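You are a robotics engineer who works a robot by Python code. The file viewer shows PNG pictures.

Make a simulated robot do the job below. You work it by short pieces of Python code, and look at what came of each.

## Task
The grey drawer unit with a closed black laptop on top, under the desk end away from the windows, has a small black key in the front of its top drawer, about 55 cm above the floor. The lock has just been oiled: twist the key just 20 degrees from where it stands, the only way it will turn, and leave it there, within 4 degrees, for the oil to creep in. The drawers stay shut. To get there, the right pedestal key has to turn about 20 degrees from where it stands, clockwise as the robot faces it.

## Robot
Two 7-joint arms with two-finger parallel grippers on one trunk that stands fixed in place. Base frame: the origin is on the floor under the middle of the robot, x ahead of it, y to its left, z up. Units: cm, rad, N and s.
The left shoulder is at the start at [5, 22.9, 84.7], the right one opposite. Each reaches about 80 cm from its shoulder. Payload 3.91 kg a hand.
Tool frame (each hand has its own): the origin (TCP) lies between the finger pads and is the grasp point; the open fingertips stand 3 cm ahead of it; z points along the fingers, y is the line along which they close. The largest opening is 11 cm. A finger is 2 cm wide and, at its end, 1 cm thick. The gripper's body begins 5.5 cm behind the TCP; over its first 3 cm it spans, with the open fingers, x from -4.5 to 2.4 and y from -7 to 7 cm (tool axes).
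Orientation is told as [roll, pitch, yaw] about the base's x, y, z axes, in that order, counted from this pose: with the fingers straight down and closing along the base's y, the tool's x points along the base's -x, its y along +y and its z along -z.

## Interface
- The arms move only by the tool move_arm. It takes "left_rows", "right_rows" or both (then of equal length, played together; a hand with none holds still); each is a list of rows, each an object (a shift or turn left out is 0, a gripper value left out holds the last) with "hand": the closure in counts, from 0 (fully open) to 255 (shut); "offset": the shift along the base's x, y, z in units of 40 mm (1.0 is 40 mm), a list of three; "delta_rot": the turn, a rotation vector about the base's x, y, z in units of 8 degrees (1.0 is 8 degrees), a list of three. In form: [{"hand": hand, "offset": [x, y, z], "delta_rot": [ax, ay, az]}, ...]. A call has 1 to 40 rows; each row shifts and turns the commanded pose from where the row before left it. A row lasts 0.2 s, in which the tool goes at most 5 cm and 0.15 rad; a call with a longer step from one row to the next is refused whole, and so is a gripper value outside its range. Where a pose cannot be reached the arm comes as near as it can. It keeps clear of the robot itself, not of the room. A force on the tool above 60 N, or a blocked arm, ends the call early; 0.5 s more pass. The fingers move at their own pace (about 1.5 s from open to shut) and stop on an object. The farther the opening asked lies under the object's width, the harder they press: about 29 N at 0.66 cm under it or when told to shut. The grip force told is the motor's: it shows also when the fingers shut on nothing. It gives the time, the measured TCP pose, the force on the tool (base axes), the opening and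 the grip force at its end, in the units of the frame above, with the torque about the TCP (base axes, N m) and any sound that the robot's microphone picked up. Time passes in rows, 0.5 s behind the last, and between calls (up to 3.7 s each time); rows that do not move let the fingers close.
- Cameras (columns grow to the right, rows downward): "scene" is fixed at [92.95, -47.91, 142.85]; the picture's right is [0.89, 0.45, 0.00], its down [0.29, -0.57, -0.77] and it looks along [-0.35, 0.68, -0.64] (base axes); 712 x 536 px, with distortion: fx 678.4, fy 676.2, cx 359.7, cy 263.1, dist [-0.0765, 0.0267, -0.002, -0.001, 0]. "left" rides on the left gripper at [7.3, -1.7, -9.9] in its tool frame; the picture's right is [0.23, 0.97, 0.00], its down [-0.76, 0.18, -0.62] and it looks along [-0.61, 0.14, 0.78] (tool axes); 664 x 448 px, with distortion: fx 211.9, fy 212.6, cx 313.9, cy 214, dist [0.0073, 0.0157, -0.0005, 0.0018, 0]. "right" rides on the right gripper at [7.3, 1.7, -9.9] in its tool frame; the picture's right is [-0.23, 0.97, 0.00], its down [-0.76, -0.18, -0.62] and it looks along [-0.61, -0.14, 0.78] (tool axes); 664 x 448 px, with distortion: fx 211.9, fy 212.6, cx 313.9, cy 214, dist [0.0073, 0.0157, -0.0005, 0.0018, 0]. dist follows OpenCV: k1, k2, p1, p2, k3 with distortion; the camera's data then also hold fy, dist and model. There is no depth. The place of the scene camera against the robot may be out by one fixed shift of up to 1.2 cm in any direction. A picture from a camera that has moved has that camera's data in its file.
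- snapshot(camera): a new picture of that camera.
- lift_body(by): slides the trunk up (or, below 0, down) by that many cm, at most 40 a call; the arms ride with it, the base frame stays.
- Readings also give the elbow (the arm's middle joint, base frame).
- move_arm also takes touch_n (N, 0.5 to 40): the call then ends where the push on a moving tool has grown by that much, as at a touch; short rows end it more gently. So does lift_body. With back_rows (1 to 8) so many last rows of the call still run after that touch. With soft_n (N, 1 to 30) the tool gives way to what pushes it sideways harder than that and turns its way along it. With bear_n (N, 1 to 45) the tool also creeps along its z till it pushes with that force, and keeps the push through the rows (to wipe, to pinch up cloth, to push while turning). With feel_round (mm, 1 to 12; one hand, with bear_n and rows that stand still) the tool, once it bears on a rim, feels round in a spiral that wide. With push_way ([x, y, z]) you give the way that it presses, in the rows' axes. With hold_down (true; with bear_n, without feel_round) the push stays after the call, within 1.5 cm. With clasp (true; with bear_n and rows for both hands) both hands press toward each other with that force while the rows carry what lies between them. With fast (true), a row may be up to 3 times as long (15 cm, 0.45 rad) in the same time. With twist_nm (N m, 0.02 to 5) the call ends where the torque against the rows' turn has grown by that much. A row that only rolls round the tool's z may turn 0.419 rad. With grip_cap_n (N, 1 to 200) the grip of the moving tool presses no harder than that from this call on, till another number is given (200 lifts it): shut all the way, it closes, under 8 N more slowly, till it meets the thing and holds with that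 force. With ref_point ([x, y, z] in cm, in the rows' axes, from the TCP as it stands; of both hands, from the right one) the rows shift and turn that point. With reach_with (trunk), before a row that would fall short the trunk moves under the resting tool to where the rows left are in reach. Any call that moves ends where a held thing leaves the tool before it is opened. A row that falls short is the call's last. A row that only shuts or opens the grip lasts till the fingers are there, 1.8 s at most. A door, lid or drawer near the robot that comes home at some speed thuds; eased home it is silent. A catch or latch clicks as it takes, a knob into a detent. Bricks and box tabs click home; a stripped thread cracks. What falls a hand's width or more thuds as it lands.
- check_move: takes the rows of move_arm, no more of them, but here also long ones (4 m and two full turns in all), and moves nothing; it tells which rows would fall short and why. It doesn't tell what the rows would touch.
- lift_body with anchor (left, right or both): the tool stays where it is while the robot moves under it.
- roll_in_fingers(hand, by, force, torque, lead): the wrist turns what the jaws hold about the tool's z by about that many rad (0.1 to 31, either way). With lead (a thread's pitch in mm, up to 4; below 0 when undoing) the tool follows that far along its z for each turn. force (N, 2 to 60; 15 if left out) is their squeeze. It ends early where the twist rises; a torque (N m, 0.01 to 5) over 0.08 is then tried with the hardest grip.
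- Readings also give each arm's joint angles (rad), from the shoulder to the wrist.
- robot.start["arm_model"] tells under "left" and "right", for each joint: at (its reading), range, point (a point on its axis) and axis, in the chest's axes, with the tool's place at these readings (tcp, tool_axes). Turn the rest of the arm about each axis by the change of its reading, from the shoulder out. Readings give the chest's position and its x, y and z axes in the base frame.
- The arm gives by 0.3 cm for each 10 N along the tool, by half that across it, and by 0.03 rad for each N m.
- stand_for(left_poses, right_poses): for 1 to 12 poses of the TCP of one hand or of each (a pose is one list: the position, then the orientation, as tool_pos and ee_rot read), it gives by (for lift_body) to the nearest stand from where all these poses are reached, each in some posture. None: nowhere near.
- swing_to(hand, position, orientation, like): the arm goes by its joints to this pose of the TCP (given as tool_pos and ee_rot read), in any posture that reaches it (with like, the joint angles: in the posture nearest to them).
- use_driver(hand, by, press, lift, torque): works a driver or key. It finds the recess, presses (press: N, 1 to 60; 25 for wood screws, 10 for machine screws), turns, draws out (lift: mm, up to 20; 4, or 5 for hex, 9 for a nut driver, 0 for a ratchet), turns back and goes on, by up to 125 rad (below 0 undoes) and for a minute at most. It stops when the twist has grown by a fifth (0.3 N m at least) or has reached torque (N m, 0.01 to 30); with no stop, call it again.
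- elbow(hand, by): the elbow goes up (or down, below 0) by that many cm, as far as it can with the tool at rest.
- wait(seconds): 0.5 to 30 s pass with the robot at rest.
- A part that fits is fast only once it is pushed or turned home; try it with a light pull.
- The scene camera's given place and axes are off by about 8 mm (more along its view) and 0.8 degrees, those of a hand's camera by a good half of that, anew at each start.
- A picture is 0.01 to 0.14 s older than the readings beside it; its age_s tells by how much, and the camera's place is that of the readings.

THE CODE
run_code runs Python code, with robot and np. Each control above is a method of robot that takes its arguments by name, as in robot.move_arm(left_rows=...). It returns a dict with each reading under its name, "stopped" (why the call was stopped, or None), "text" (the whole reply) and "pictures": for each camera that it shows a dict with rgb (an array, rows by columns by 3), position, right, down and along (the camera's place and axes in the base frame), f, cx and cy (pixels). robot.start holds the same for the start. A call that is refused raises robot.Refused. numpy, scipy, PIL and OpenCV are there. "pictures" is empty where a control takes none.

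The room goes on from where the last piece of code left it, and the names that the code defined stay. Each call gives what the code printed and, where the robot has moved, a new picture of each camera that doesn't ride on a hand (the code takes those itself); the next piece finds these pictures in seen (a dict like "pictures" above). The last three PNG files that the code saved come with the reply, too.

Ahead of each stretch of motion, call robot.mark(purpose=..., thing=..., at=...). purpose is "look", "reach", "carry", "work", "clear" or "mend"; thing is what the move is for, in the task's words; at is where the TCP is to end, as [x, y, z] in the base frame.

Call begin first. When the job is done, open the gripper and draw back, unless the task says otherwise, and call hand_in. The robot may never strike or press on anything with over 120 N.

Request:
begin()

```text
The code runs in /workdir/runs/start0.
t: 0.0
left_tool_pos: [36.24, 42.54, 71.76]
left_ee_rot: [0.0, 0.001, 0.0]
left_force: [-0.1, -0.7, -0.1]
left_torque: [-0.02, -0.01, 0.04]
left_grip_width: 11.0
left_gripper_force: 0.0
left_joint angles: [0.562, 1.365, -0.246, 1.958, 1.527, -1.936, 0.461]
left_elbow: [10.24, 53.39, 79.77]
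right_tool_pos: [48.1, 0.12, 75.55]
right_ee_rot: [0.001, 0.0, -0.002]
right_force: [-0.1, 0.3, 0.4]
right_torque: [0.03, 0.0, 0.03]
right_grip_width: 10.97
right_gripper_force: 0.1
right_joint angles: [1.696, 0.183, -1.429, 1.368, -1.482, 1.756, -1.939]
right_elbow: [35.48, -26.57, 88.69]
trunk travel left (down, up): [-6.7, 43.6]
chest position: [-0.09, 0.08, 84.69]
chest axes: [[1.0, 0.0, 0.0], [0.0, 1.0, 0.0], [0.0, 0.0, 1.0]]
at 0 s; pictures: scene
```

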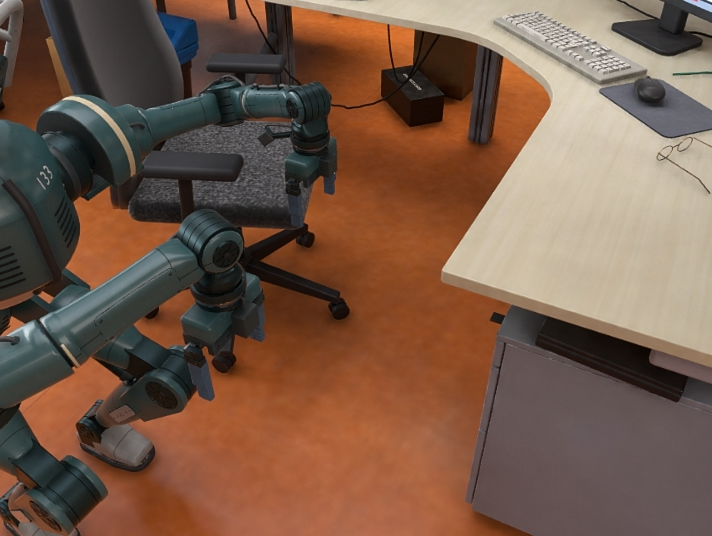

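```python
from PIL import Image
import cv2
print(robot.start.keys())
sc=robot.start['pictures']['scene']
print({k:v for k,v in sc.items() if k!='rgb'})
im=Image.fromarray(sc['rgb']).crop((430,250,712,536)).resize((1128,1144),Image.LANCZOS); im.save('a.png')
for c in ['left','right']:
    r=robot.snapshot(camera=c)
    p=r['pictures'][c]
    print({k:v for k,v in p.items() if k!='rgb'})
    Image.fromarray(p['rgb']).resize((1328,896),Image.LANCZOS).save(c+'.png')
print(robot.start['arm_model'])
```

```text
dict_keys(['stopped', 'text', 't', 'left_tool_pos', 'left_ee_rot', 'left_force', 'left_torque', 'left_grip_width', 'left_gripper_force', 'left_joint angles', 'left_elbow', 'right_tool_pos', 'right_ee_rot', 'right_force', 'right_torque', 'right_grip_width', 'right_gripper_force', 'right_joint angles', 'right_elbow', 'trunk travel left (down, up)', 'chest position', 'chest axes', 'pictures', 'arm_model'])
{'position': array([ 92.95, -47.91, 142.85]), 'right': array([0.8927, 0.4506, 0.    ]), 'down': array([ 0.2898, -0.5741, -0.7658]), 'along': array([-0.3451,  0.6837, -0.6431]), 'f': 678.4, 'cx': 359.7, 'cy': 263.1, 'fy': 676.2, 'dist': array([-0.0765,  0.0267, -0.002 , -0.001 ,  0.    ]), 'model': 'radial', 'age_s': 0.094}
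{'position': array([29.09, 40.61, 81.51]), 'right': array([-2.274e-01,  9.738e-01,  1.000e-04]), 'down': array([0.7611, 0.1777, 0.6239]), 'along': array([ 0.6075,  0.142 , -0.7815]), 'f': 211.9, 'cx': 313.9, 'cy': 214.0, 'fy': 212.6, 'dist': array([ 0.0073,  0.0157, -0.0005,  0.0018,  0.    ]), 'model': 'radial', 'age_s': 0.053}
{'position': array([40.76,  1.78, 85.35]), 'right': array([2.304e-01, 9.731e-01, 1.000e-04]), 'down': array([ 0.7612, -0.1803,  0.623 ]), 'along': array([ 0.6062, -0.1434, -0.7822]), 'f': 211.9, 'cx': 313.9, 'cy': 214.0, 'fy': 212.6, 'dist': array([ 0.0073,  0.0157, -0.0005,  0.0018,  0.    ]), 'model': 'radial', 'age_s': 0.031}
{'left': {'at': [0.56269, 1.36555, -0.24644, 1.95808, 1.52751, -1.93592, 0.46147], 'range': [[-1.15192, 2.96706], [-0.40143, 2.56563], [-2.56563, 2.56563], [0.03491, 2.51327], [-2.86234, 2.86234], [-2.00713, 2.00713], [-3.00197, 3.00197]], 'point': [[5.0, 16.46, 0.0], [5.0, 22.9, 0.0], [6.01, 32.0, -1.6], [10.27, 53.15, -4.71], [19.21, 50.93, -1.36], [36.27, 42.45, 5.92], [36.27, 42.45, 0.42]], 'axis': [[0.0, -1.0, 0.0], [0.8458, 0.0, 0.5335], [-0.1087, -0.979, 0.1723], [0.3002, -0.1976, -0.9332], [-0.8364, 0.4158, -0.3571], [-0.4451, -0.8955, 0.0], [-0.0001, 0.0, 1.0]], 'slides': [False, False, False, False, False, False, False], 'tcp': [36.28, 42.45, -13.08], 'tool_axes': [[-1.0, 0.0, -0.0001], [0.0, 1.0, 0.0], [0.0001, 0.0, -1.0]]}, 'right': {'at': [1.69576, 0.18396, -1.43012, 1.36816, -1.48161, 1.7551, -1.93871], 'range': [[-1.15192, 2.96706], [-0.40143, 2.56563], [-2.56563, 2.56563], [0.03491, 2.51327], [-2.86234, 2.86234], [-2.00713, 2.00713], [-3.00197, 3.00197]], 'point': [[5.0, -16.46, 0.0], [5.0, -22.9, 0.0], [14.07, -24.6, 1.14], [35.56, -26.62, 4.12], [40.82, -18.57, 6.05], [48.07, 0.13, 9.78], [48.06, 0.13, 4.28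]], 'axis': [[0.0, -1.0, 0.0], [0.1246, 0.0, -0.9922], [0.9755, -0.1829, 0.1225], [-0.1488, -0.1378, 0.9792], [0.3552, 0.9167, 0.183], [-0.9325, 0.3613, 0.0001], [-0.0002, -0.0003, -1.0]], 'slides': [False, False, False, False, False, False, False], 'tcp': [48.06, 0.12, -9.22], 'tool_axes': [[-1.0, 0.0018, 0.0002], [0.0018, 1.0, -0.0003], [-0.0002, -0.0003, -1.0]]}}
at 0 s; pictures: a.png, left.png, right.png
```

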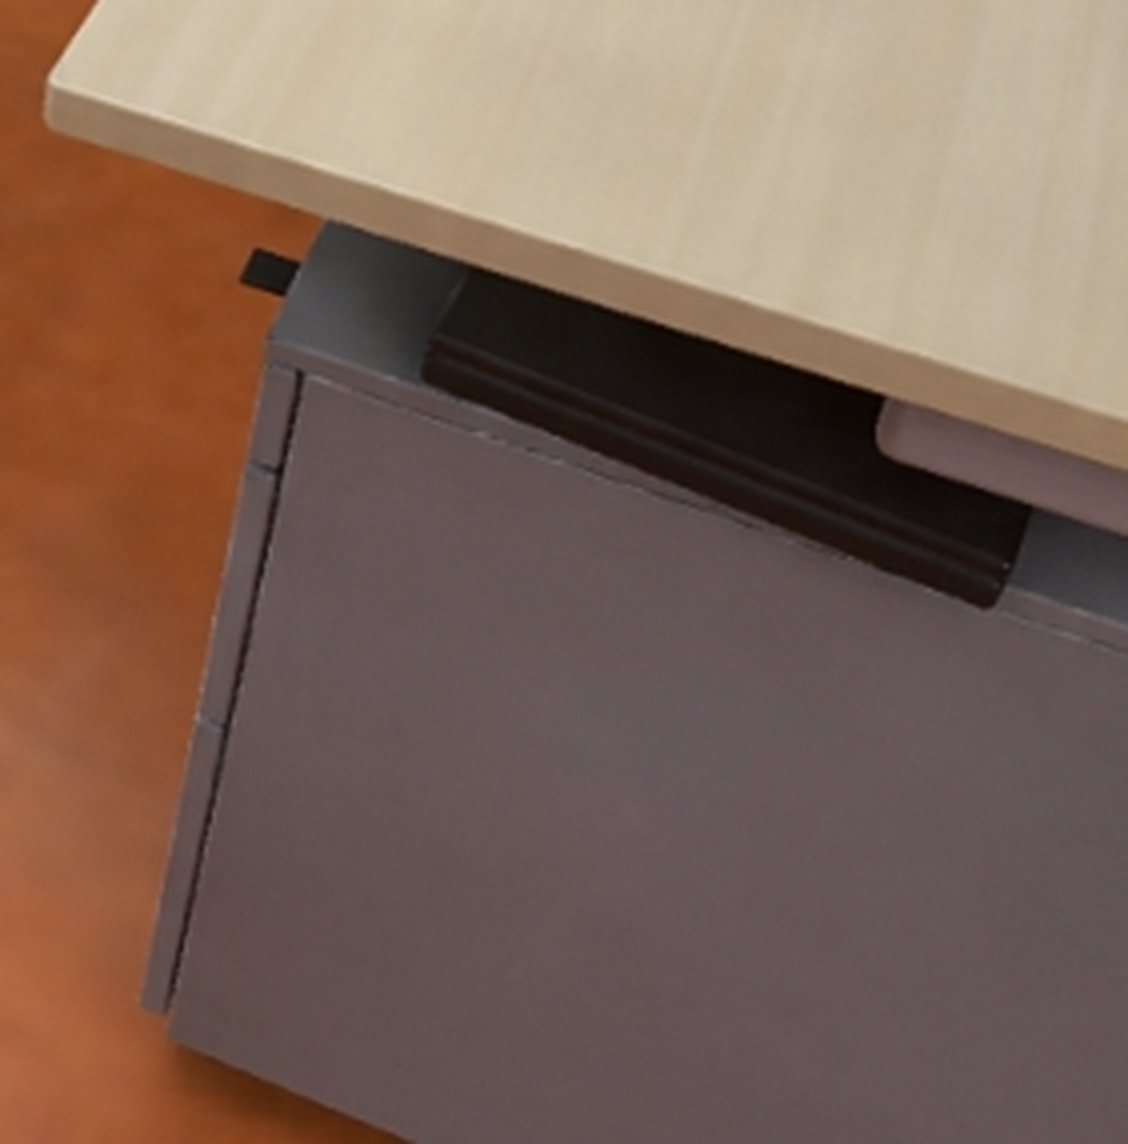

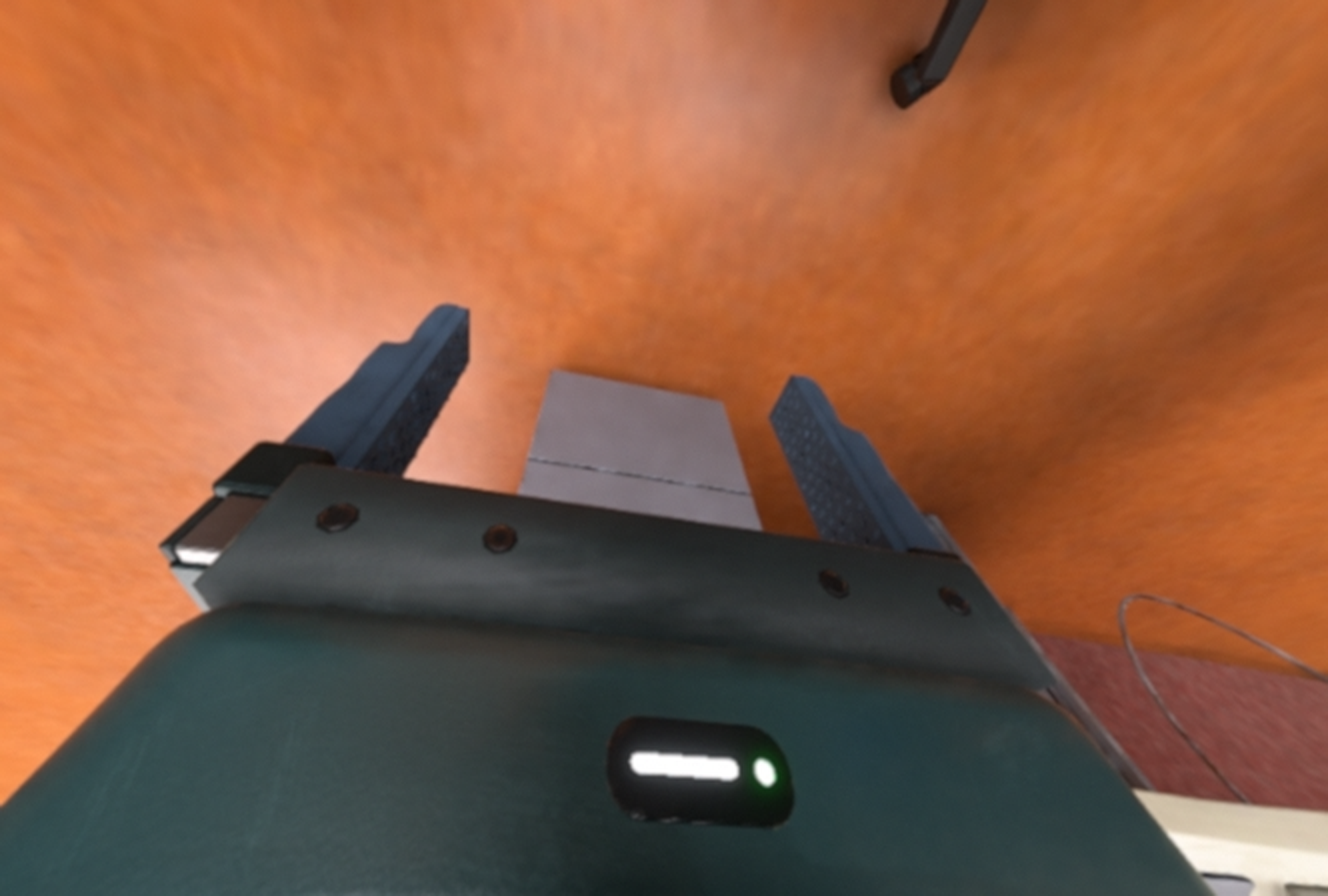

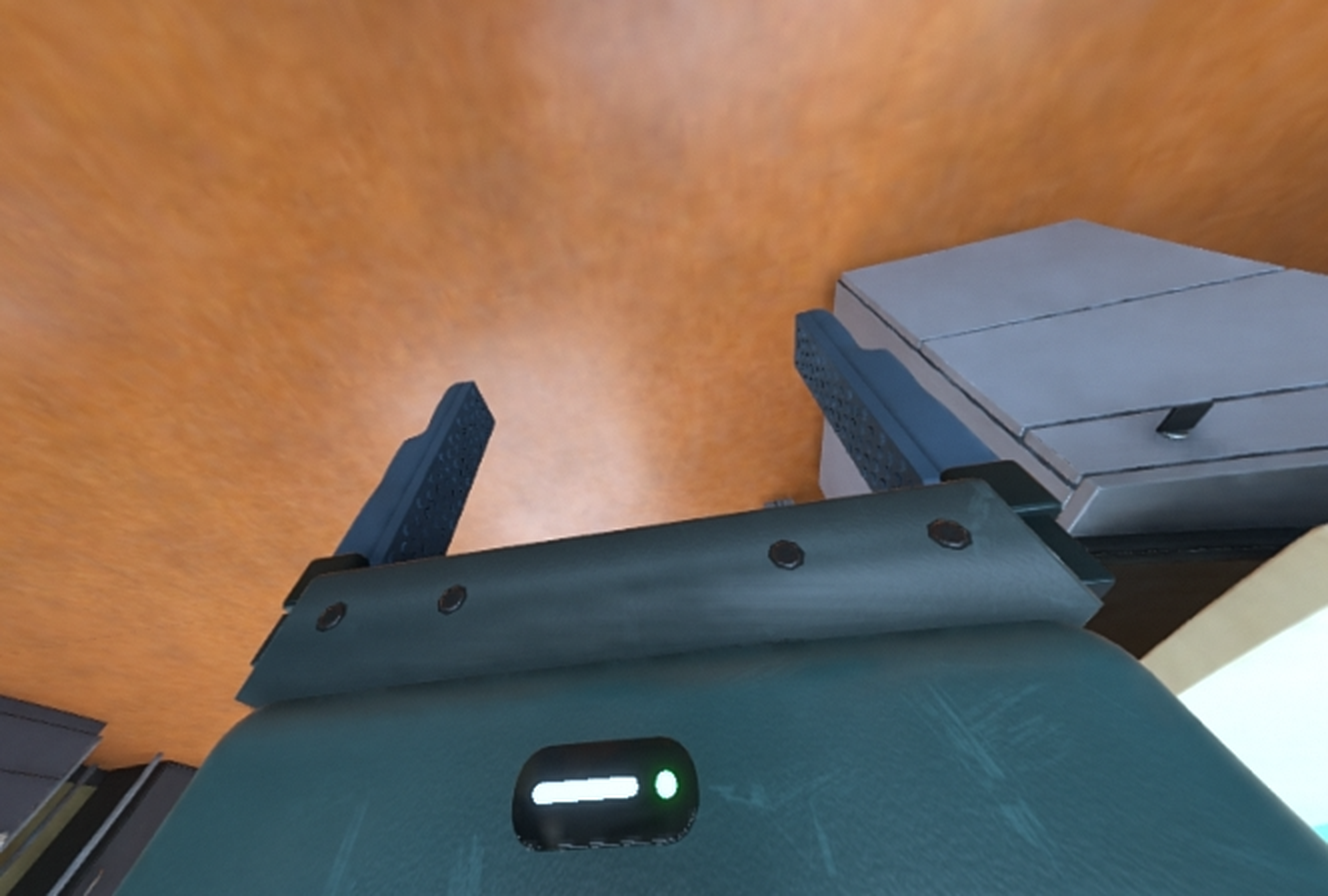

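```python
R0=robot.snapshot(camera='right')['pictures']['right']
S0=robot.snapshot(camera='scene')['pictures']['scene']
def Kmat(p): return np.array([[p['f'],0,p['cx']],[0,p['fy'],p['cy']],[0,0,1.]])
def ray(p,u,v):
    n=cv2.undistortPointsIter(np.array([[[u,v]]],float),Kmat(p),np.array(p['dist']),None,None,(3,50,1e-10))[0,0]
    d=n[0]*np.array(p['right'])+n[1]*np.array(p['down'])+np.array(p['along'])
    return np.array(p['position']),d/np.linalg.norm(d)
def proj(p,X):
    X=np.atleast_2d(np.array(X,float))-p['position']
    Y=np.stack([X@p['right'],X@p['down'],X@p['along']],1)
    return cv2.projectPoints(Y,np.zeros(3),np.zeros(3),Kmat(p),np.array(p['dist']))[0][:,0]
def tri(*rs):
    A=np.zeros((3,3));b=np.zeros(3)
    for o,d in rs:
        M=np.eye(3)-np.outer(d,d);A+=M;b+=M@o
    X=np.linalg.solve(A,b)
    return X,[round(float(np.linalg.norm(np.cross(X-o,d))),2) for o,d in rs]
def atz(r,z):
    o,d=r;return o+d*(z-o[2])/d[2]
from PIL import ImageDraw
def crop(p,box,s,name,gam=1.0,step=10):
    a=p['rgb'].astype(float)/255
    a=(a**gam*255).astype(np.uint8)
    im=Image.fromarray(a).crop(box).resize(((box[2]-box[0])*s,(box[3]-box[1])*s),Image.BICUBIC)
    d=ImageDraw.Draw(im)
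    for u in range((box[0]//step+1)*step,box[2],step):
        x=(u-box[0]+.5)*s; d.line([x,0,x,8],fill='yellow'); d.text((x+2,8),str(u),fill='yellow')
    for v in range((box[1]//step+1)*step,box[3],step):
        y=(v-box[1]+.5)*s; d.line([0,y,8,y],fill='yellow'); d.text((10,y-4),str(v),fill='yellow')
    im.save(name)
crop(R0,(500,160,664,280),8,'a.png',0.8)
crop(S0,(470,295,550,385),12,'b.png',0.7)
crop(R0,(570,190,620,230),24,'c.png',0.6,5)
```

```text
at 0 s; pictures: a.png, b.png, c.png
```

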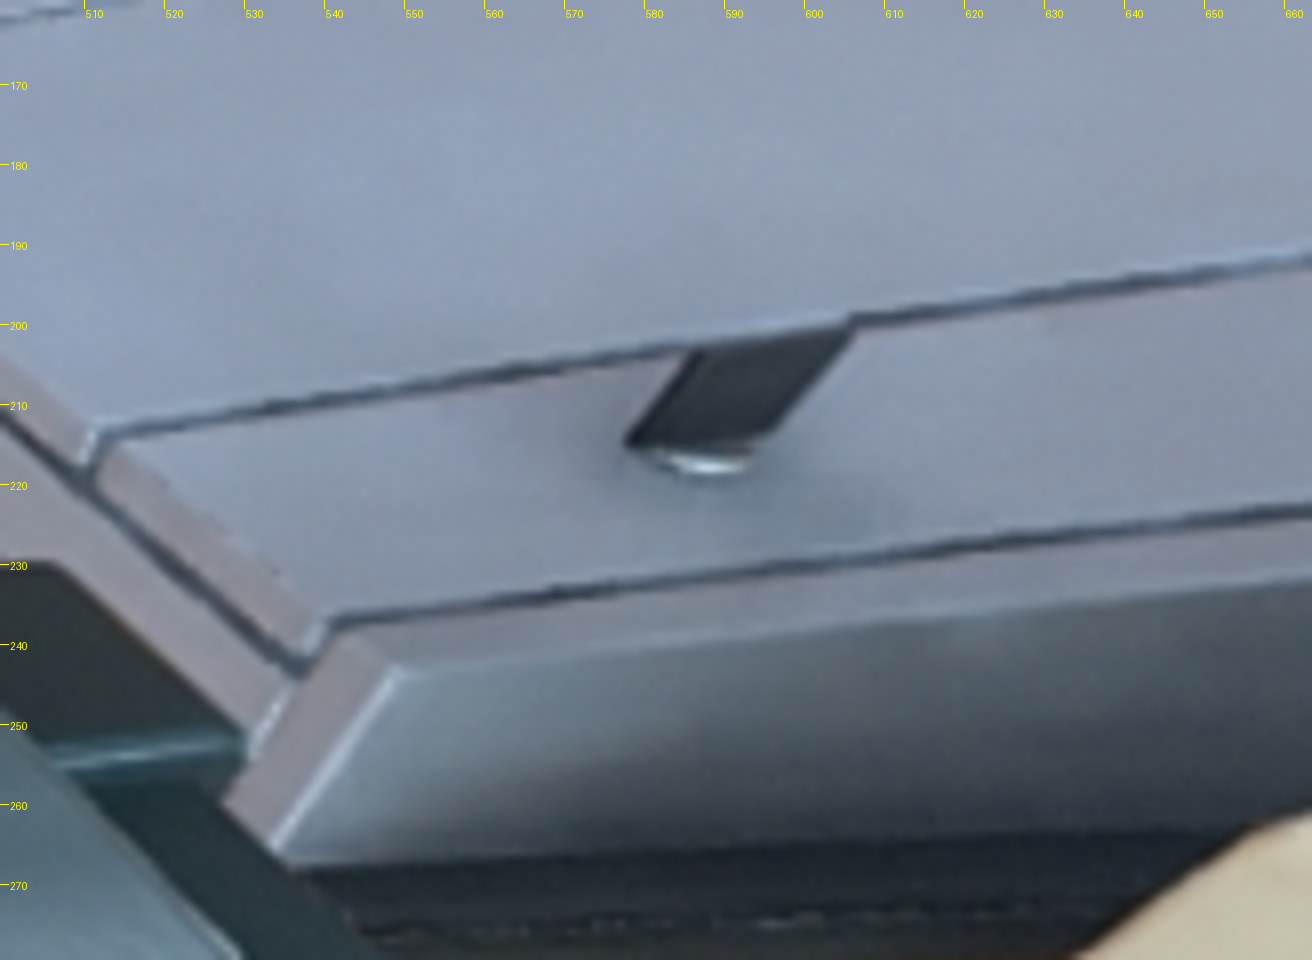

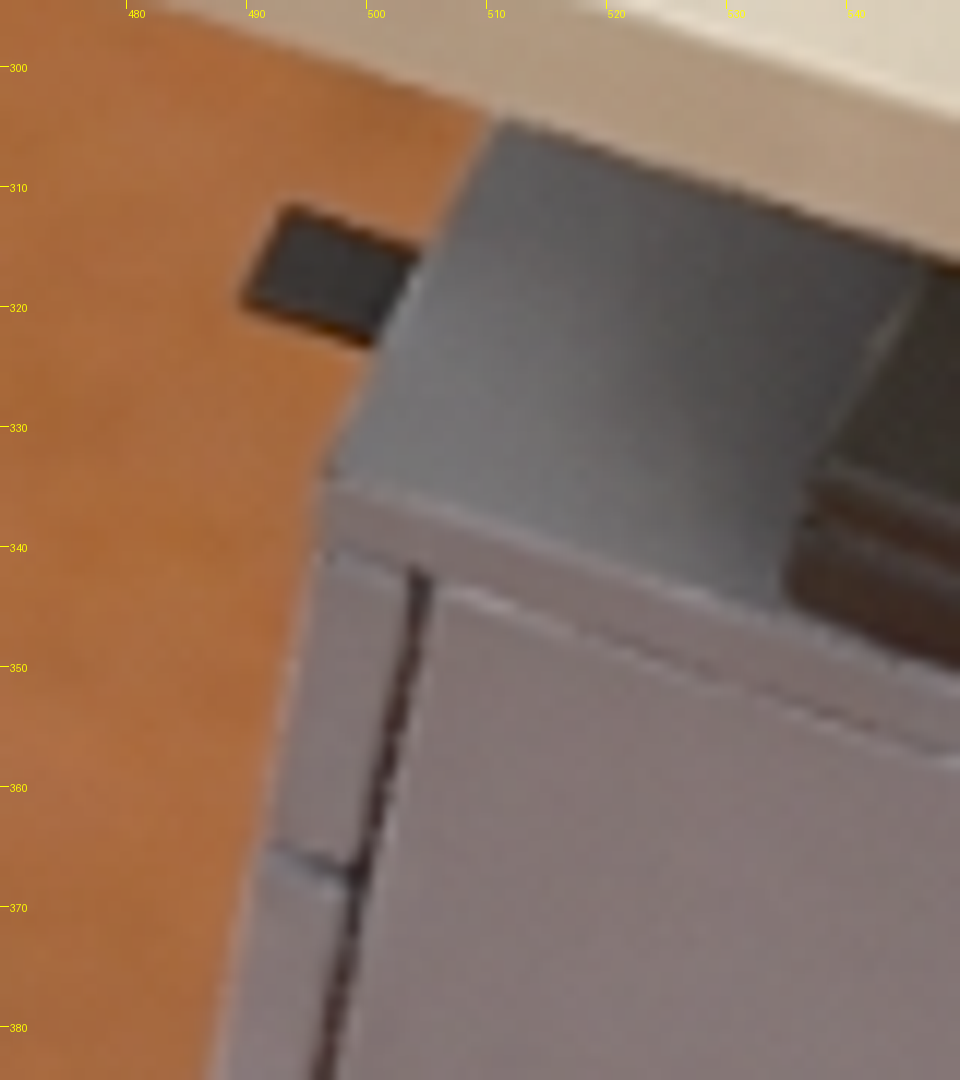

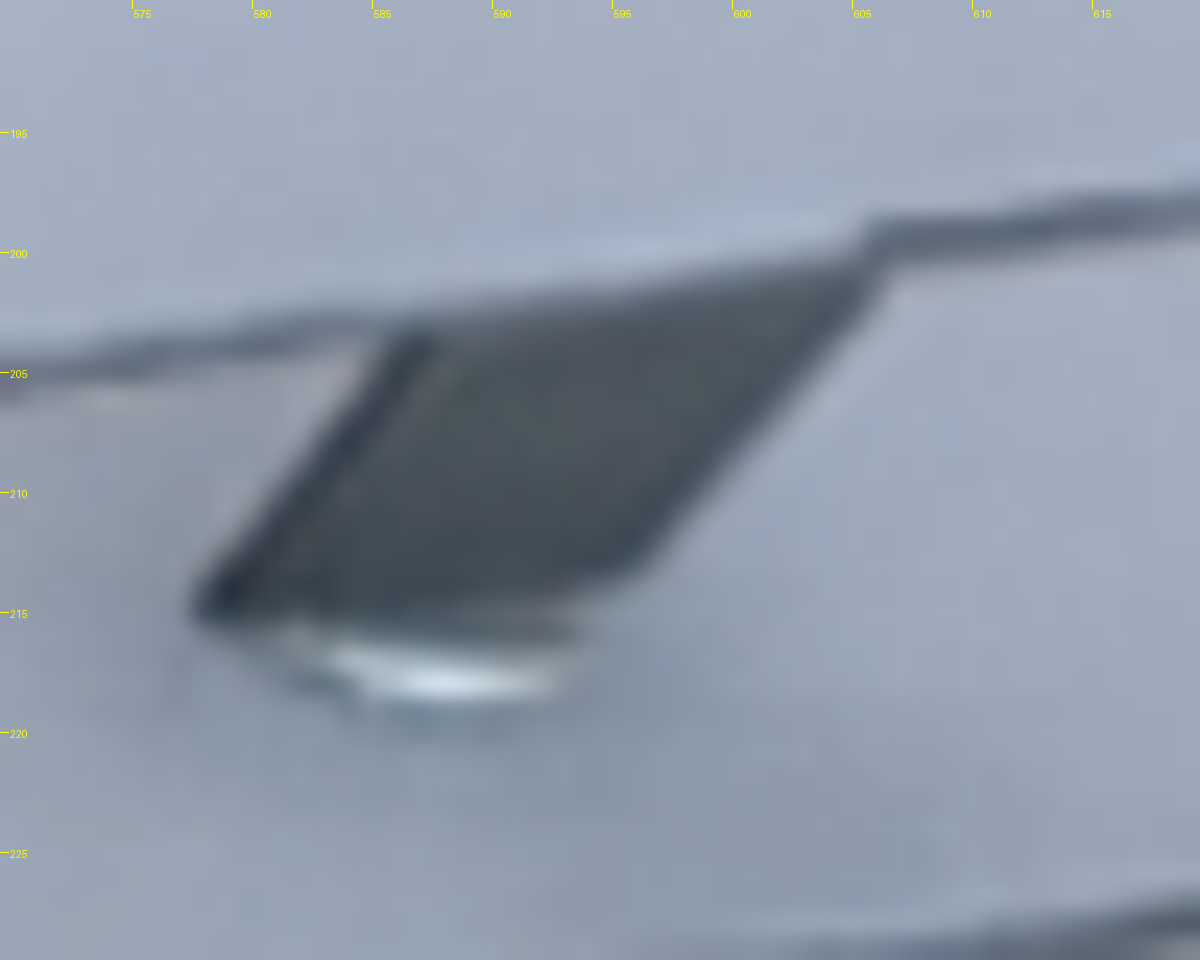

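```python
np.set_printoptions(precision=3,suppress=True)
pairs={'key tip near':((489.6,319.3),(587.3,203)),'key tip far':((493.5,311.3),(606.8,200.3)),
'top corner':((496.3,333.8),(549,243.3)),'dr1 top':((495.6,340),(540.5,237.3)),'dr1 bot':((491.5,365),(512,213.7)),
'dr2 bot':((478.8,429.5),(460,171)),'bottom':((465,500.5),(420,136))}
for k,(s,r) in pairs.items():
    print(k,*tri(ray(S0,*s),ray(R0,*r)))
# directions
for nm,pts,z in [('top front edge',[(549,243.3),(663,231.7)],59),('gap1',[(540.5,237.3),(663,223.3)],57),('gap2',[(512,213.7),(663,191.7)],50),('gap3',[(460,171),(641,134)],30),('bot',[(420,136),(537,109)],3),('top side',[(549,243.3),(533.5,265.5)],59)]:
    a,b=[atz(ray(R0,*q),z) for q in pts]
    print(nm,a,b,np.degrees(np.arctan2(*(b-a)[[1,0]])),np.linalg.norm(b-a))
for nm,pts,z in [('top front edge',[(496.3,333.8),(511,304.3)],59),('top side',[(496.3,333.8),(711,406)],59),('desk front',[(442,268.5),(548,110)],73),('desk side',[(442,268.5),(711,353)],73)]:
    a,b=[atz(ray(S0,*q),z) for q in pts]
    print(nm,a,b,np.degrees(np.arctan2(*(b-a)[[1,0]])),np.linalg.norm(b-a))
print('desk corner',tri(ray(S0,441.5,281),ray(R0,660,261)))
```

```text
key tip near [74.119 43.251 53.556] [0.05, 0.05]
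key tip far [74.092 45.647 53.596] [0.02, 0.02]
top corner [77.347 35.303 58.58 ] [0.0, 0.0]
dr1 top [77.433 35.283 57.043] [0.03, 0.03]
dr1 bot [77.506 35.495 50.188] [0.12, 0.12]
dr2 bot [77.495 35.297 30.952] [0.15, 0.15]
bottom [77.292 35.511  2.923] [0.6, 0.6]
top front edge [76.777 34.782 59.   ] [76.959 48.3   59.   ] 89.2259259891823 13.519596930817178
gap1 [77.466 35.291 57.   ] [77.534 50.605 57.   ] 89.7434662341269 15.314473057625388
gap2 [77.623 35.512 50.   ] [77.695 57.562 50.   ] 89.81296978435972 22.05033564440106
gap3 [78.061 35.712 30.   ] [77.957 73.57  30.   ] 90.15713574236092 37.85809415951083
bot [76.953 34.864  3.   ] [77.241 72.611  3.   ] 89.5618018416838 37.74856612210963
top side [76.777 34.782 59.   ] [82.97 34.65 59.  ] -1.2203156093699916 6.194949506425664
top front edge [77.426 34.884 59.   ] [77.49  43.161 59.   ] 89.55864280884661 8.277045220857628
top side [77.426 34.884 59.   ] [112.829  34.779  59.   ] -0.17031472105829443 35.4031782021761
desk front [67.741 31.041 73.   ] [68.929 92.448 73.   ] 88.89215895157223 61.41837696011677
desk side [67.741 31.041 73.   ] [108.596  30.943  73.   ] -0.13809602198598664 40.854815269396695
desk corner (array([67.471, 32.293, 69.374]), [0.1, 0.1])
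at 0 s; pictures: none, as the robot has not moved
```

```python
from scipy.spatial.transform import Rotation as Rot, Slerp
Rbase=np.array([[-1,0,0],[0,1,0],[0,0,-1.]])
def Rtool(rpy): return Rot.from_euler('xyz',rpy).as_matrix()@Rbase
def rpy_of(R): return Rot.from_matrix(R@Rbase.T).as_euler('xyz')
RA=np.array([[0,1,0],[0,0,1],[1,0,0.]]).T  # x=+Y,y=+Z,z=+X
RB=np.array([[0,-1,0],[0,0,-1],[1,0,0.]]).T
rx=lambda d:Rot.from_rotvec([np.radians(d),0,0]).as_matrix()
for nm,R in (('A',RA),('B',RB)):
    poses=[[65,44.4,53.5,*rpy_of(R)],[73.5,44.4,53.5,*rpy_of(R)],[73.5,44.4,53.5,*rpy_of(rx(20)@R)]]
    print(nm,rpy_of(R),robot.stand_for(left_poses=[list(map(float,p)) for p in poses])['text'])
for q in [(339,309),(305,239),(224,362),(150,312)]: print('caster',atz(ray(S0,*q),3))
for z in (62,66,70):
    print(z,[atz(ray(S0,*q),z) for q in [(242,157),(238,172),(143,153),(143,168),(285,57),(208,57)]])
for z in (44,48,52):
    print(z,[atz(ray(S0,*q),z) for q in [(300,215),(133,205),(300,125)]])
crop(S0,(0,0,400,400),3,'a.png',0.7,50)
```

```text
A [ 1.571  0.    -1.571] by: None
B [-1.571  0.     1.571] by: None
caster [21.998 79.028  3.   ]
caster [ -4.117 103.751   3.   ]
caster [ 3.784 46.227  3.   ]
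caster [-27.443  52.423   3.   ]
62 [array([ 8.487, 59.695, 62.   ]), array([11.338, 53.981, 62.   ]), array([-13.272,  50.928,  62.   ]), array([-8.865, 45.819, 62.   ]), array([-12.532, 112.42 ,  62.   ]), array([-33.017, 102.456,  62.   ])]
66 [array([12.665, 54.371, 66.   ]), array([15.376, 48.94 , 66.   ]), array([-8.017, 46.038, 66.   ]), array([-3.828, 41.182, 66.   ]), array([ -7.313, 104.488,  66.   ]), array([-26.785,  95.017,  66.   ])]
70 [array([16.844, 49.048, 70.   ]), array([19.414, 43.899, 70.   ]), array([-2.762, 41.148, 70.   ]), array([ 1.209, 36.545, 70.   ]), array([-2.094, 96.556, 70.   ]), array([-20.553,  87.577,  70.   ])]
44 [array([18.335, 67.105, 44.   ]), array([-21.956,  51.728,  44.   ]), array([ -5.25 , 106.859,  44.   ])]
48 [array([21.355, 62.451, 48.   ]), array([-17.306,  47.696,  48.   ]), array([ -1.276, 100.596,  48.   ])]
52 [array([24.374, 57.797, 52.   ]), array([-12.657,  43.664,  52.   ]), array([ 2.697, 94.334, 52.   ])]
at 0 s; pictures: scene, a.png
```

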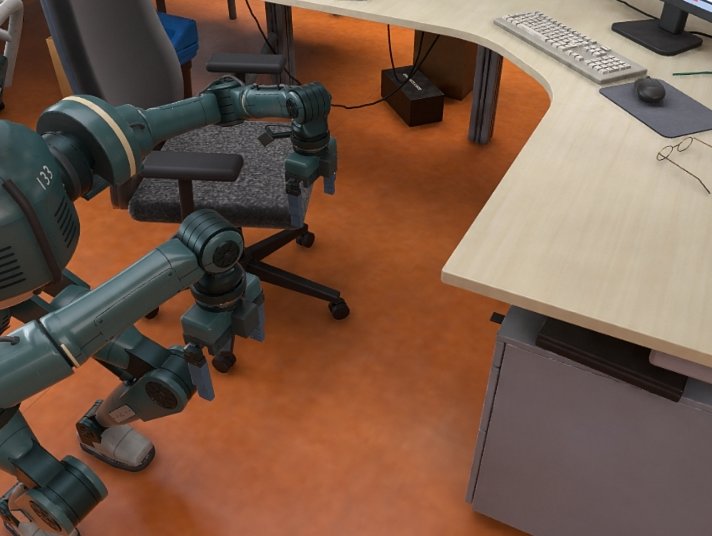

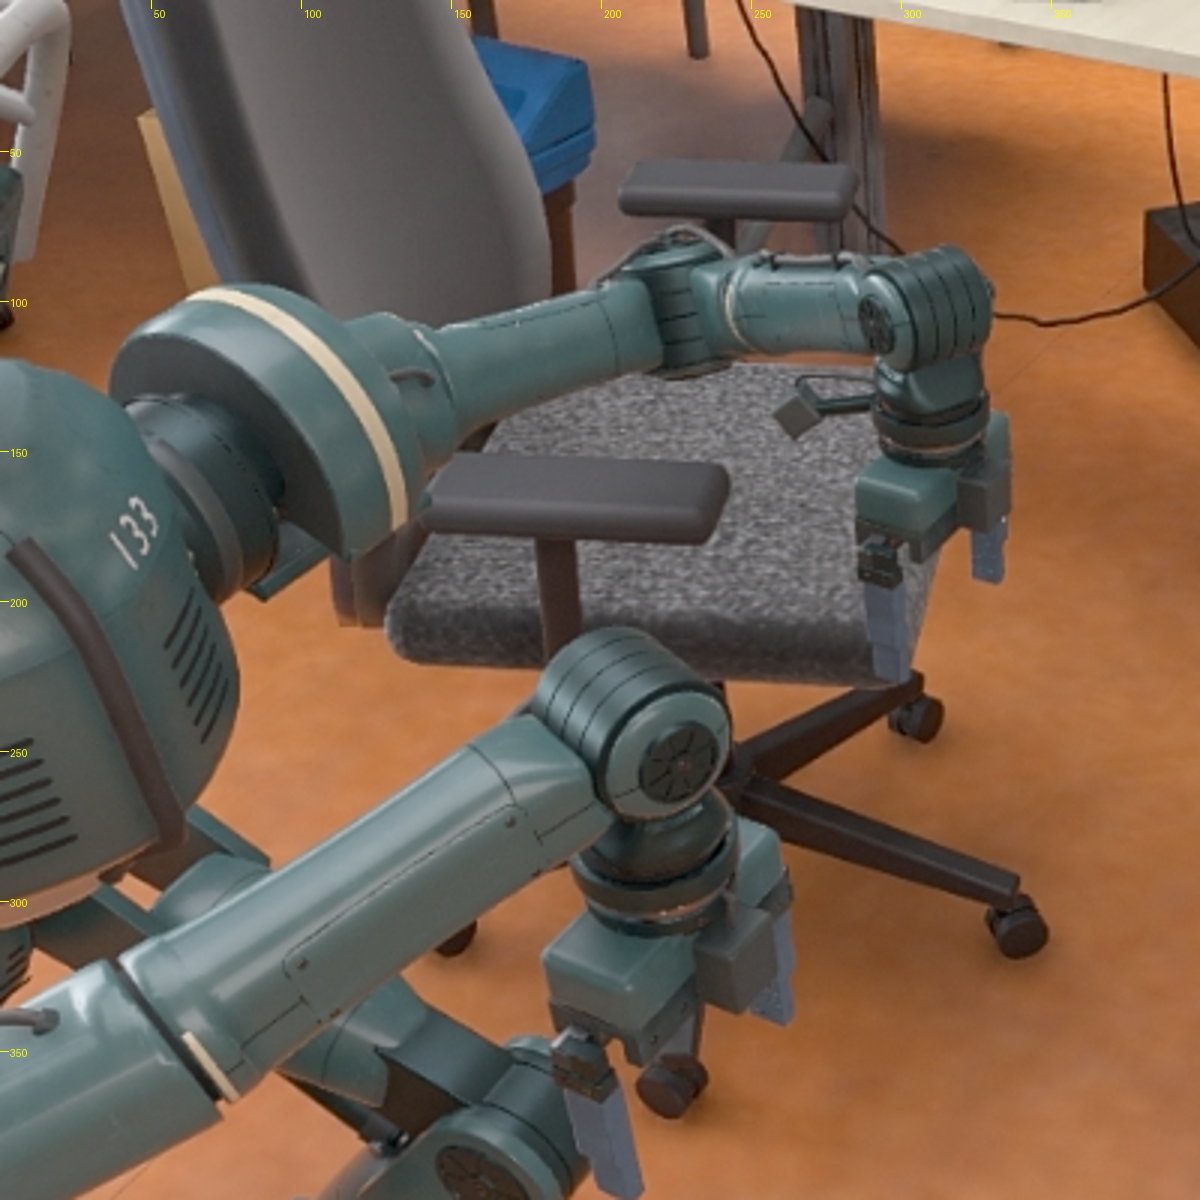

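```python
from scipy.optimize import least_squares
AM=robot.start['arm_model']['left']
def fk(q,chest=np.array([-0.09,0.08,84.69])):
    R=np.eye(3);t=np.zeros(3);pts=[]
    for i in range(7):
        p=np.array(AM['point'][i]);a=np.array(AM['axis'][i]);a=a/np.linalg.norm(a)
        pts.append(R@p+t+chest)
        Ri=Rot.from_rotvec(a*(q[i]-AM['at'][i])).as_matrix()
        t=t+R@(p-Ri@p);R=R@Ri
    return R@np.array(AM['tcp'])+t+chest,R@np.array(AM['tool_axes']).T,np.array(pts)
for q4 in (0.035,0.1,0.2,0.3,0.4,0.5,0.6,0.7,0.8):
    q=np.array(AM['at']);q[3]=q4
    _,_,P=fk(q);print(q4,np.linalg.norm(P[5]-P[1]))
ry=lambda d:Rot.from_rotvec([0,np.radians(d),0]).as_matrix()
rz=lambda d:Rot.from_rotvec([0,0,np.radians(d)]).as_matrix()
for nm,R in (('A',RA),('B',RB)):
  for x in (65,70,72,73,73.5):
    print(nm,x,[ (yaw,robot.stand_for(left_poses=[[x,44.4,53.5,*map(float,rpy_of(rz(yaw)@R))]])['text']) for yaw in (0,10,20)])
def mkrow(dp,dr,hand=None):
    r={'offset':[float(v)/4 for v in dp],'delta_rot':[float(np.degrees(v))/8 for v in dr]}
    if hand is not None:r['hand']=hand
    return r
def line_rows(p0,R0_,p1,R1,n):
    rv=Rot.from_matrix(R1@R0_.T).as_rotvec()
    return [mkrow((np.array(p1)-p0)/n,rv/n) for i in range(n)]
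p0=np.array(robot.start['left_tool_pos']);Rs=Rtool(robot.start['left_ee_rot'])
for nm,R in (('A',RA),('B',RB)):
    rows=line_rows(p0,Rs,[63,44.4,53.5],R,16)+line_rows(np.array([63,44.4,53.5]),R,[73.3,44.4,53.5],R,5)
    print(nm,robot.check_move(left_rows=rows)['text'])
```

```text
0.035 61.052488606610254
0.1 61.11549696292109
0.2 61.08642529864768
0.3 60.90471092741726
0.4 60.57080841410329
0.5 60.08555303932143
0.6 59.450158731441455
0.7 58.66621506266554
0.8 57.735683318466464
A 65 [(0, 'by: 0.0'), (10, 'by: 0.0'), (20, 'by: 0.0')]
A 70 [(0, 'by: None'), (10, 'by: None'), (20, 'by: None')]
A 72 [(0, 'by: None'), (10, 'by: None'), (20, 'by: None')]
A 73 [(0, 'by: None'), (10, 'by: None'), (20, 'by: None')]
A 73.5 [(0, 'by: None'), (10, 'by: None'), (20, 'by: None')]
B 65 [(0, 'by: 0.0'), (10, 'by: 0.0'), (20, 'by: 0.0')]
B 70 [(0, 'by: None'), (10, 'by: None'), (20, 'by: None')]
B 72 [(0, 'by: None'), (10, 'by: None'), (20, 'by: None')]
B 73 [(0, 'by: None'), (10, 'by: None'), (20, 'by: None')]
B 73.5 [(0, 'by: None'), (10, 'by: None'), (20, 'by: None')]
A left hand would fall short: row 21 (row 21: the arm is stretched; short by 1.3 cm and 0.0 rad; the last pose is in reach with the trunk moved by -5.0 cm; with reach_with the robot looks for a place from which the rows are in reach)
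B left hand would fall short: row 21 (row 21: the arm is stretched; short by 1.3 cm and 0.0 rad; the last pose is in reach with the trunk moved by -5.0 cm; with reach_with the robot looks for a place from which the rows are in reach)
at 0 s; pictures: scene
```

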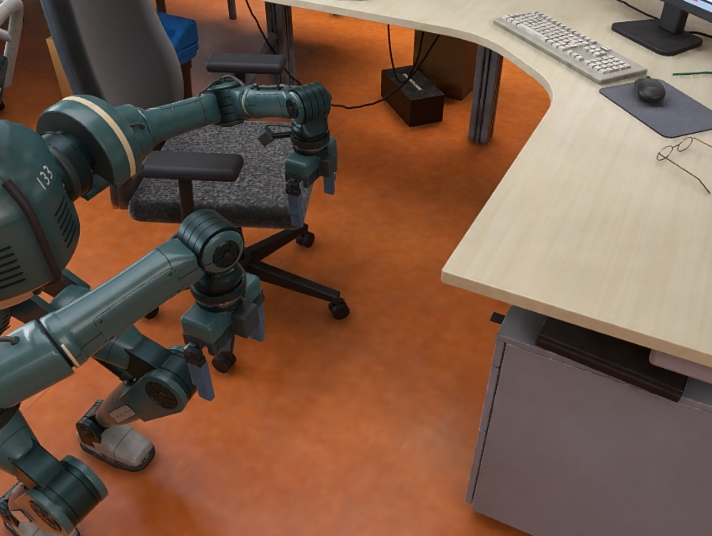

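```python
rng=np.array(AM['range'])
def ik(q,p,R,chest):
    q=q.copy()
    for it in range(60):
        P,Rq,_=fk(q,chest)
        e=np.r_[(p-P)/30,Rot.from_matrix(R@Rq.T).as_rotvec()]
        if np.linalg.norm(e)<1e-5:break
        J=np.zeros((6,7))
        for i in range(7):
            d=q.copy();d[i]+=1e-5;P2,R2,_=fk(d,chest)
            J[:,i]=np.r_[(P2-P)/30,Rot.from_matrix(R2@Rq.T).as_rotvec()]/1e-5
        q=np.clip(q+J.T@np.linalg.solve(J@J.T+1e-3*np.eye(6),e),rng[:,0],rng[:,1])
    return q,np.linalg.norm(e)
ch=np.array([-0.09,0.08,84.69])
for nm,R in (('A',RA),('B',RB)):
    q=np.array(AM['at']);sl=Slerp([0,1],Rot.from_matrix([Rs,R]));p1=np.array([63,44.4,60])
    print(nm)
    for s in np.linspace(0,1,21):
        q,e=ik(q,p0+(p1-p0)*s,sl(s).as_matrix(),ch)
        if round(s*20)%2==0:print(round(s,2),q,fk(q,ch)[2][3],round(e,4))
    ch2=ch-[0,0,6.5]
    for x in (66,70,73.4):
        q,e=ik(q,np.array([x,44.4,53.5]),R,ch2);print(x,q,fk(q,ch2)[2][3],round(e,4))
    q,e=ik(q,np.array([x,44.4,53.5]),rx(20)@R,ch2);print(x,q,fk(q,ch2)[2][3],round(e,4))
    rows=line_rows(p0,Rs,p1,R,16)+line_rows(p1,R,[73.6,44.4,60],R,5)+line_rows(p1,R,p1,rx(22)@R,4)
    print(robot.check_move(left_rows=rows)['text'])
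```

```text
A
0.0 [ 0.573  1.359 -0.249  1.954  1.526 -1.946  0.461] [10.335 53.186 79.872] 0.0
0.1 [ 0.591  1.318 -0.3    1.995  1.328 -1.874  0.345] [11.139 52.846 78.84 ] 0.0
0.2 [ 0.577  1.297 -0.349  2.03   1.141 -1.761  0.239] [11.427 52.638 78.136] 0.0
0.3 [ 0.544  1.285 -0.398  2.053  0.954 -1.618  0.151] [11.398 52.504 77.529] 0.0
0.4 [ 0.498  1.274 -0.447  2.056  0.762 -1.452  0.08 ] [11.222 52.375 76.872] 0.0
0.5 [ 0.45   1.257 -0.495  2.031  0.56  -1.268  0.027] [11.05  52.173 76.024] 0.0
0.6 [ 0.405  1.226 -0.537  1.972  0.348 -1.07  -0.007] [10.999 51.808 74.848] 0.0
0.7 [ 0.369  1.175 -0.566  1.875  0.119 -0.858 -0.02 ] [11.158 51.166 73.223] 0.0
0.8 [ 0.342  1.094 -0.563  1.735 -0.14  -0.628 -0.004] [11.599 50.039 70.975] 0.0
0.9 [ 0.315  0.958 -0.479  1.547 -0.473 -0.363  0.049] [12.361 47.806 67.568] 0.0
1.0 [ 0.299  0.65  -0.139  1.301 -0.931  0.055  0.022] [14.119 41.532 61.538] 0.0
66 [ 0.42   0.583 -0.14   1.154 -0.959  0.116 -0.023] [17.344 39.824 55.24 ] 0.0
70 [ 0.592  0.47  -0.076  0.913 -0.994  0.228 -0.149] [22.033 36.896 56.323] 0.0
73.4 [ 0.781  0.374  0.046  0.619 -0.995  0.352 -0.365] [26.627 34.385 59.129] 0.0
73.4 [ 0.782  0.358  0.096  0.619 -1.068  0.366 -0.69 ] [26.743 34.024 59.049] 0.0
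every row is in reach
B
0.0 [ 0.573  1.359 -0.249  1.954  1.526 -1.946  0.461] [10.335 53.186 79.872] 0.0
0.1 [ 0.437  1.395 -0.17   1.901  1.564 -1.719  0.508] [ 9.135 53.445 80.322] 0.0
0.2 [ 0.265  1.423 -0.071  1.857  1.607 -1.48   0.554] [ 8.071 53.623 80.687] 0.0
0.3 [ 0.108  1.391  0.041  1.82   1.612 -1.282  0.604] [ 7.49  53.494 79.47 ] 0.0
0.4 [ 0.052  1.292  0.093  1.785  1.565 -1.133  0.657] [ 7.339 52.838 76.466] 0.0
0.5 [ 0.046  1.182  0.098  1.747  1.506 -0.982  0.709] [ 7.436 51.741 73.226] 0.0
0.6 [ 0.064  1.063  0.084  1.701  1.44  -0.827  0.758] [ 7.857 50.148 69.918] 0.0
0.7 [ 0.098  0.934  0.065  1.64   1.373 -0.669  0.797] [ 8.7   47.975 66.636] 0.0
0.8 [ 0.146  0.795  0.05   1.558  1.321 -0.51   0.81 ] [10.051 45.182 63.579] 0.0
0.9 [ 0.209  0.655  0.041  1.448  1.338 -0.345  0.754] [11.971 41.938 61.115] 0.0
1.0 [ 0.292  0.504  0.063  1.302  1.616 -0.201  0.424] [14.626 38.05  59.323] 0.0
66 [ 0.416  0.442  0.084  1.155  1.685 -0.254  0.259] [18.025 36.398 53.431] 0.0
70 [ 0.597  0.359  0.153  0.914  1.768 -0.334  0.006] [22.796 34.173 55.39 ] 0.0
73.4 [ 0.792  0.305  0.264  0.62   1.852 -0.417 -0.286] [27.205 32.787 58.908] 0.0
73.4 [ 0.795  0.296  0.293  0.62   1.817 -0.427 -0.629] [27.297 32.576 58.909] 0.0
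every row is in reach
at 0 s; pictures: scene
```

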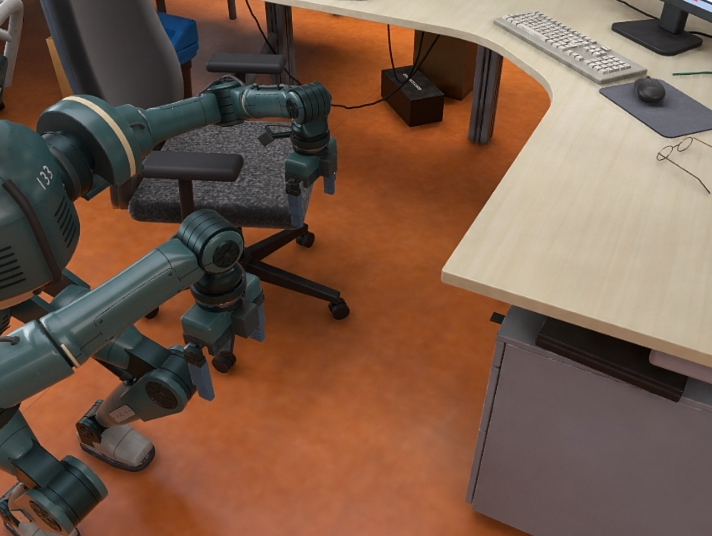

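```python
def bez(P,s):
    P=np.array(P,float)
    while len(P)>1:P=P[:-1]*(1-s)+P[1:]*s
    return P[0]
arm_pts=np.array([a+(b-a)*s for a,b in [(np.array([-4,41.2,66]),np.array([15.4,48.9,66])),(np.array([12.7,54.4,66]),np.array([15.4,48.9,66])),(np.array([-4,41.2,63]),np.array([15.4,48.9,63]))] for s in np.linspace(0,1,15)])
def segd(X,a,b):
    t=np.clip((X-a)@(b-a)/((b-a)@(b-a)),0,1);return np.linalg.norm(X-a-t[:,None]*(b-a),axis=1).min()
def boxd(X,lo,hi): return np.linalg.norm(np.maximum(np.maximum(lo-X,X-hi),0),axis=1).min()
def handpts(p,R,w):
    L=[[x,y,z] for x in(-1,1) for y in(-w/2-1,w/2+1) for z in(3,0,-3)]+[[x,y,z] for x in(-6,3) for y in(-7.5,0,7.5) for z in(-5.5,-12)]+[[9,-1.7,-9.9]]
    return p+np.array(L)@R.T
def path(R,n=20,pend=np.array([66,44.4,60.])):
    sl=Slerp([0,1],Rot.from_matrix([Rs,R]))
    w0=p0-19*Rs[:,2];w1=pend-19*R[:,2];out=[]
    for i in range(n+1):
        s=i/n; s=0.5*s+0.5*(3*s*s-2*s**3)
        w=bez([w0,[51,42,88],[51,43,72],w1],s)
        Ri=sl(min(1,s**1.6)).as_matrix()
        out.append((w+19*Ri[:,2],Ri))
    return out
for nm,R in (('A',RA),('B',RB)):
    q=np.array(AM['at']);pp=path(R,26);print(nm)
    for i,(p,Ri) in enumerate(pp):
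        q,e=ik(q,p,Ri,ch);P=fk(q,ch)[2];H=handpts(p,Ri,11-7*i/26)
        if i%2==0:print(i,p,'elb',P[3],'chair %.1f desk %.1f'%(min(segd(arm_pts,P[1],P[3]),segd(arm_pts,P[3],P[5])),boxd(H,np.array([67.3,31,69.3]),np.array([150,150,73]))),q, 'rot %.3f'%(Rot.from_matrix(Ri@pp[max(i-1,0)][1].T).magnitude()))
    for x in (66,70,73.4):
        q,e=ik(q,np.array([x,44.4,53.5]),R,ch2);P=fk(q,ch2)[2];print(x,q,P[3],min(segd(arm_pts,P[1],P[3]),segd(arm_pts,P[3],P[5])))
```

```text
A
0 [36.24 42.54 71.76] elb [10.335 53.186 79.872] chair 14.1 desk 25.4 [ 0.573  1.359 -0.249  1.954  1.526 -1.946  0.461] rot 0.000
2 [38.39  42.645 71.288] elb [12.627 52.315 77.988] chair 12.0 desk 23.2 [ 0.668  1.261 -0.311  1.889  1.432 -1.998  0.425] rot 0.011
4 [41.213 43.066 70.434] elb [14.798 51.334 76.733] chair 10.7 desk 20.3 [ 0.746  1.178 -0.379  1.808  1.315 -2.002  0.349] rot 0.026
6 [44.491 43.844 69.14 ] elb [16.613 50.376 75.886] chair 10.0 desk 16.9 [ 0.802  1.111 -0.447  1.721  1.185 -1.954  0.241] rot 0.044
8 [48.04  44.959 67.453] elb [17.98  49.524 75.224] chair 9.6 desk 13.4 [ 0.835  1.059 -0.51   1.634  1.05  -1.852  0.116] rot 0.062
10 [51.706 46.3   65.531] elb [18.903 48.798 74.559] chair 9.2 desk 9.8 [ 0.846  1.018 -0.567  1.553  0.919 -1.7   -0.011] rot 0.080
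12 [55.338 47.67  63.617] elb [19.423 48.194 73.798] chair 8.8 desk 6.7 [ 0.837  0.986 -0.615  1.481  0.794 -1.504 -0.127] rot 0.096
14 [58.761 48.805 61.968] elb [19.606 47.699 72.94 ] chair 8.2 desk 4.2 [ 0.812  0.961 -0.656  1.417  0.671 -1.274 -0.224] rot 0.109
16 [61.762 49.441 60.775] elb [19.535 47.287 72.03 ] chair 7.5 desk 2.6 [ 0.777  0.941 -0.69   1.36   0.541 -1.023 -0.293] rot 0.118
18 [64.118 49.397 60.097] elb [19.301 46.905 71.069] chair 6.7 desk 2.0 [ 0.736  0.923 -0.715  1.308  0.384 -0.766 -0.321] rot 0.122
20 [65.664 48.65  59.85 ] elb [18.934 46.381 69.832] chair 5.8 desk 2.4 [ 0.682  0.896 -0.706  1.261  0.166 -0.525 -0.293] rot 0.119
22 [66.37  47.358 59.858] elb [18.348 45.28  67.745] chair 5.0 desk 3.5 [ 0.594  0.839 -0.603  1.218 -0.127 -0.311 -0.239] rot 0.110
24 [66.383 45.823 59.943] elb [17.655 43.167 64.813] chair 6.3 desk 5.3 [ 0.492  0.734 -0.4    1.182 -0.409 -0.105 -0.252] rot 0.094
26 [66.  44.4 60. ] elb [17.258 40.819 62.457] chair 8.2 desk 6.3 [ 0.43   0.627 -0.215  1.155 -0.562  0.084 -0.353] rot 0.071
66 [ 0.43   0.627 -0.215  1.155 -0.562  0.084 -0.353] [17.258 40.819 55.957] 10.560815608538052
70 [ 0.605  0.541 -0.23   0.913 -0.595  0.175 -0.407] [21.757 38.549 57.242] 13.271182005419844
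73.4 [ 0.786  0.443 -0.179  0.619 -0.626  0.3   -0.52 ] [26.226 35.959 59.692] 16.723619379814924
B
0 [36.24 42.54 71.76] elb [10.335 53.186 79.872] chair 14.1 desk 25.4 [ 0.573  1.359 -0.249  1.954  1.526 -1.946  0.461] rot 0.000
2 [38.39  42.303 71.288] elb [12.659 52.286 77.899] chair 11.9 desk 23.2 [ 0.664  1.258 -0.305  1.889  1.447 -1.994  0.45 ] rot 0.011
4 [41.213 41.768 70.434] elb [14.936 51.175 76.35 ] chair 10.4 desk 20.3 [ 0.732  1.164 -0.354  1.808  1.371 -1.991  0.445] rot 0.026
6 [44.491 40.938 69.14 ] elb [16.917 49.936 74.983] chair 9.2 desk 16.9 [ 0.77   1.078 -0.386  1.721  1.304 -1.937  0.452] rot 0.044
8 [48.04  39.871 67.453] elb [18.471 48.624 73.577] chair 8.2 desk 13.4 [ 0.779  0.999 -0.397  1.634  1.247 -1.837  0.473] rot 0.062
10 [51.706 38.697 65.531] elb [19.544 47.267 72.001] chair 7.5 desk 9.8 [ 0.76   0.924 -0.385  1.553  1.199 -1.696  0.509] rot 0.080
12 [55.338 37.623 63.617] elb [20.135 45.865 70.217] chair 7.0 desk 6.7 [ 0.721  0.852 -0.353  1.481  1.158 -1.522  0.553] rot 0.096
14 [58.761 36.9   61.968] elb [20.293 44.397 68.268] chair 7.0 desk 4.2 [ 0.668  0.782 -0.301  1.417  1.126 -1.323  0.599] rot 0.109
16 [61.762 36.768 60.775] elb [20.116 42.828 66.255] chair 7.7 desk 2.6 [ 0.608  0.71  -0.234  1.36   1.103 -1.111  0.64 ] rot 0.118
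18 [64.118 37.376 60.097] elb [19.732 41.15  64.314] chair 9.0 desk 2.0 [ 0.55   0.636 -0.155  1.308  1.098 -0.898  0.664] rot 0.122
20 [65.664 38.707 59.85 ] elb [19.281 39.415 62.591] chair 10.3 desk 2.4 [ 0.501  0.563 -0.069  1.261  1.126 -0.697  0.658] rot 0.119
22 [66.37  40.559 59.858] elb [18.87  37.765 61.205] chair 11.8 desk 3.5 [ 0.463  0.496  0.015  1.219  1.21  -0.522  0.603] rot 0.110
24 [66.383 42.588 59.943] elb [18.577 36.286 60.171] chair 13.2 desk 5.3 [ 0.437  0.437  0.095  1.183  1.368 -0.389  0.472] rot 0.094
26 [66.  44.4 60. ] elb [18.587 34.607 59.337] chair 14.9 desk 6.3 [ 0.426  0.372  0.191  1.155  1.562 -0.327  0.272] rot 0.071
66 [ 0.426  0.372  0.191  1.155  1.562 -0.327  0.272] [18.587 34.607 52.837] 16.364793861753622
70 [ 0.604  0.323  0.228  0.914  1.676 -0.372  0.023] [23.135 33.254 55.227] 18.221046870065965
73.4 [ 0.798  0.287  0.323  0.62   1.781 -0.436 -0.274] [27.395 32.355 58.914] 19.889184920917142
at 0 s; pictures: none, as the robot has not moved
```

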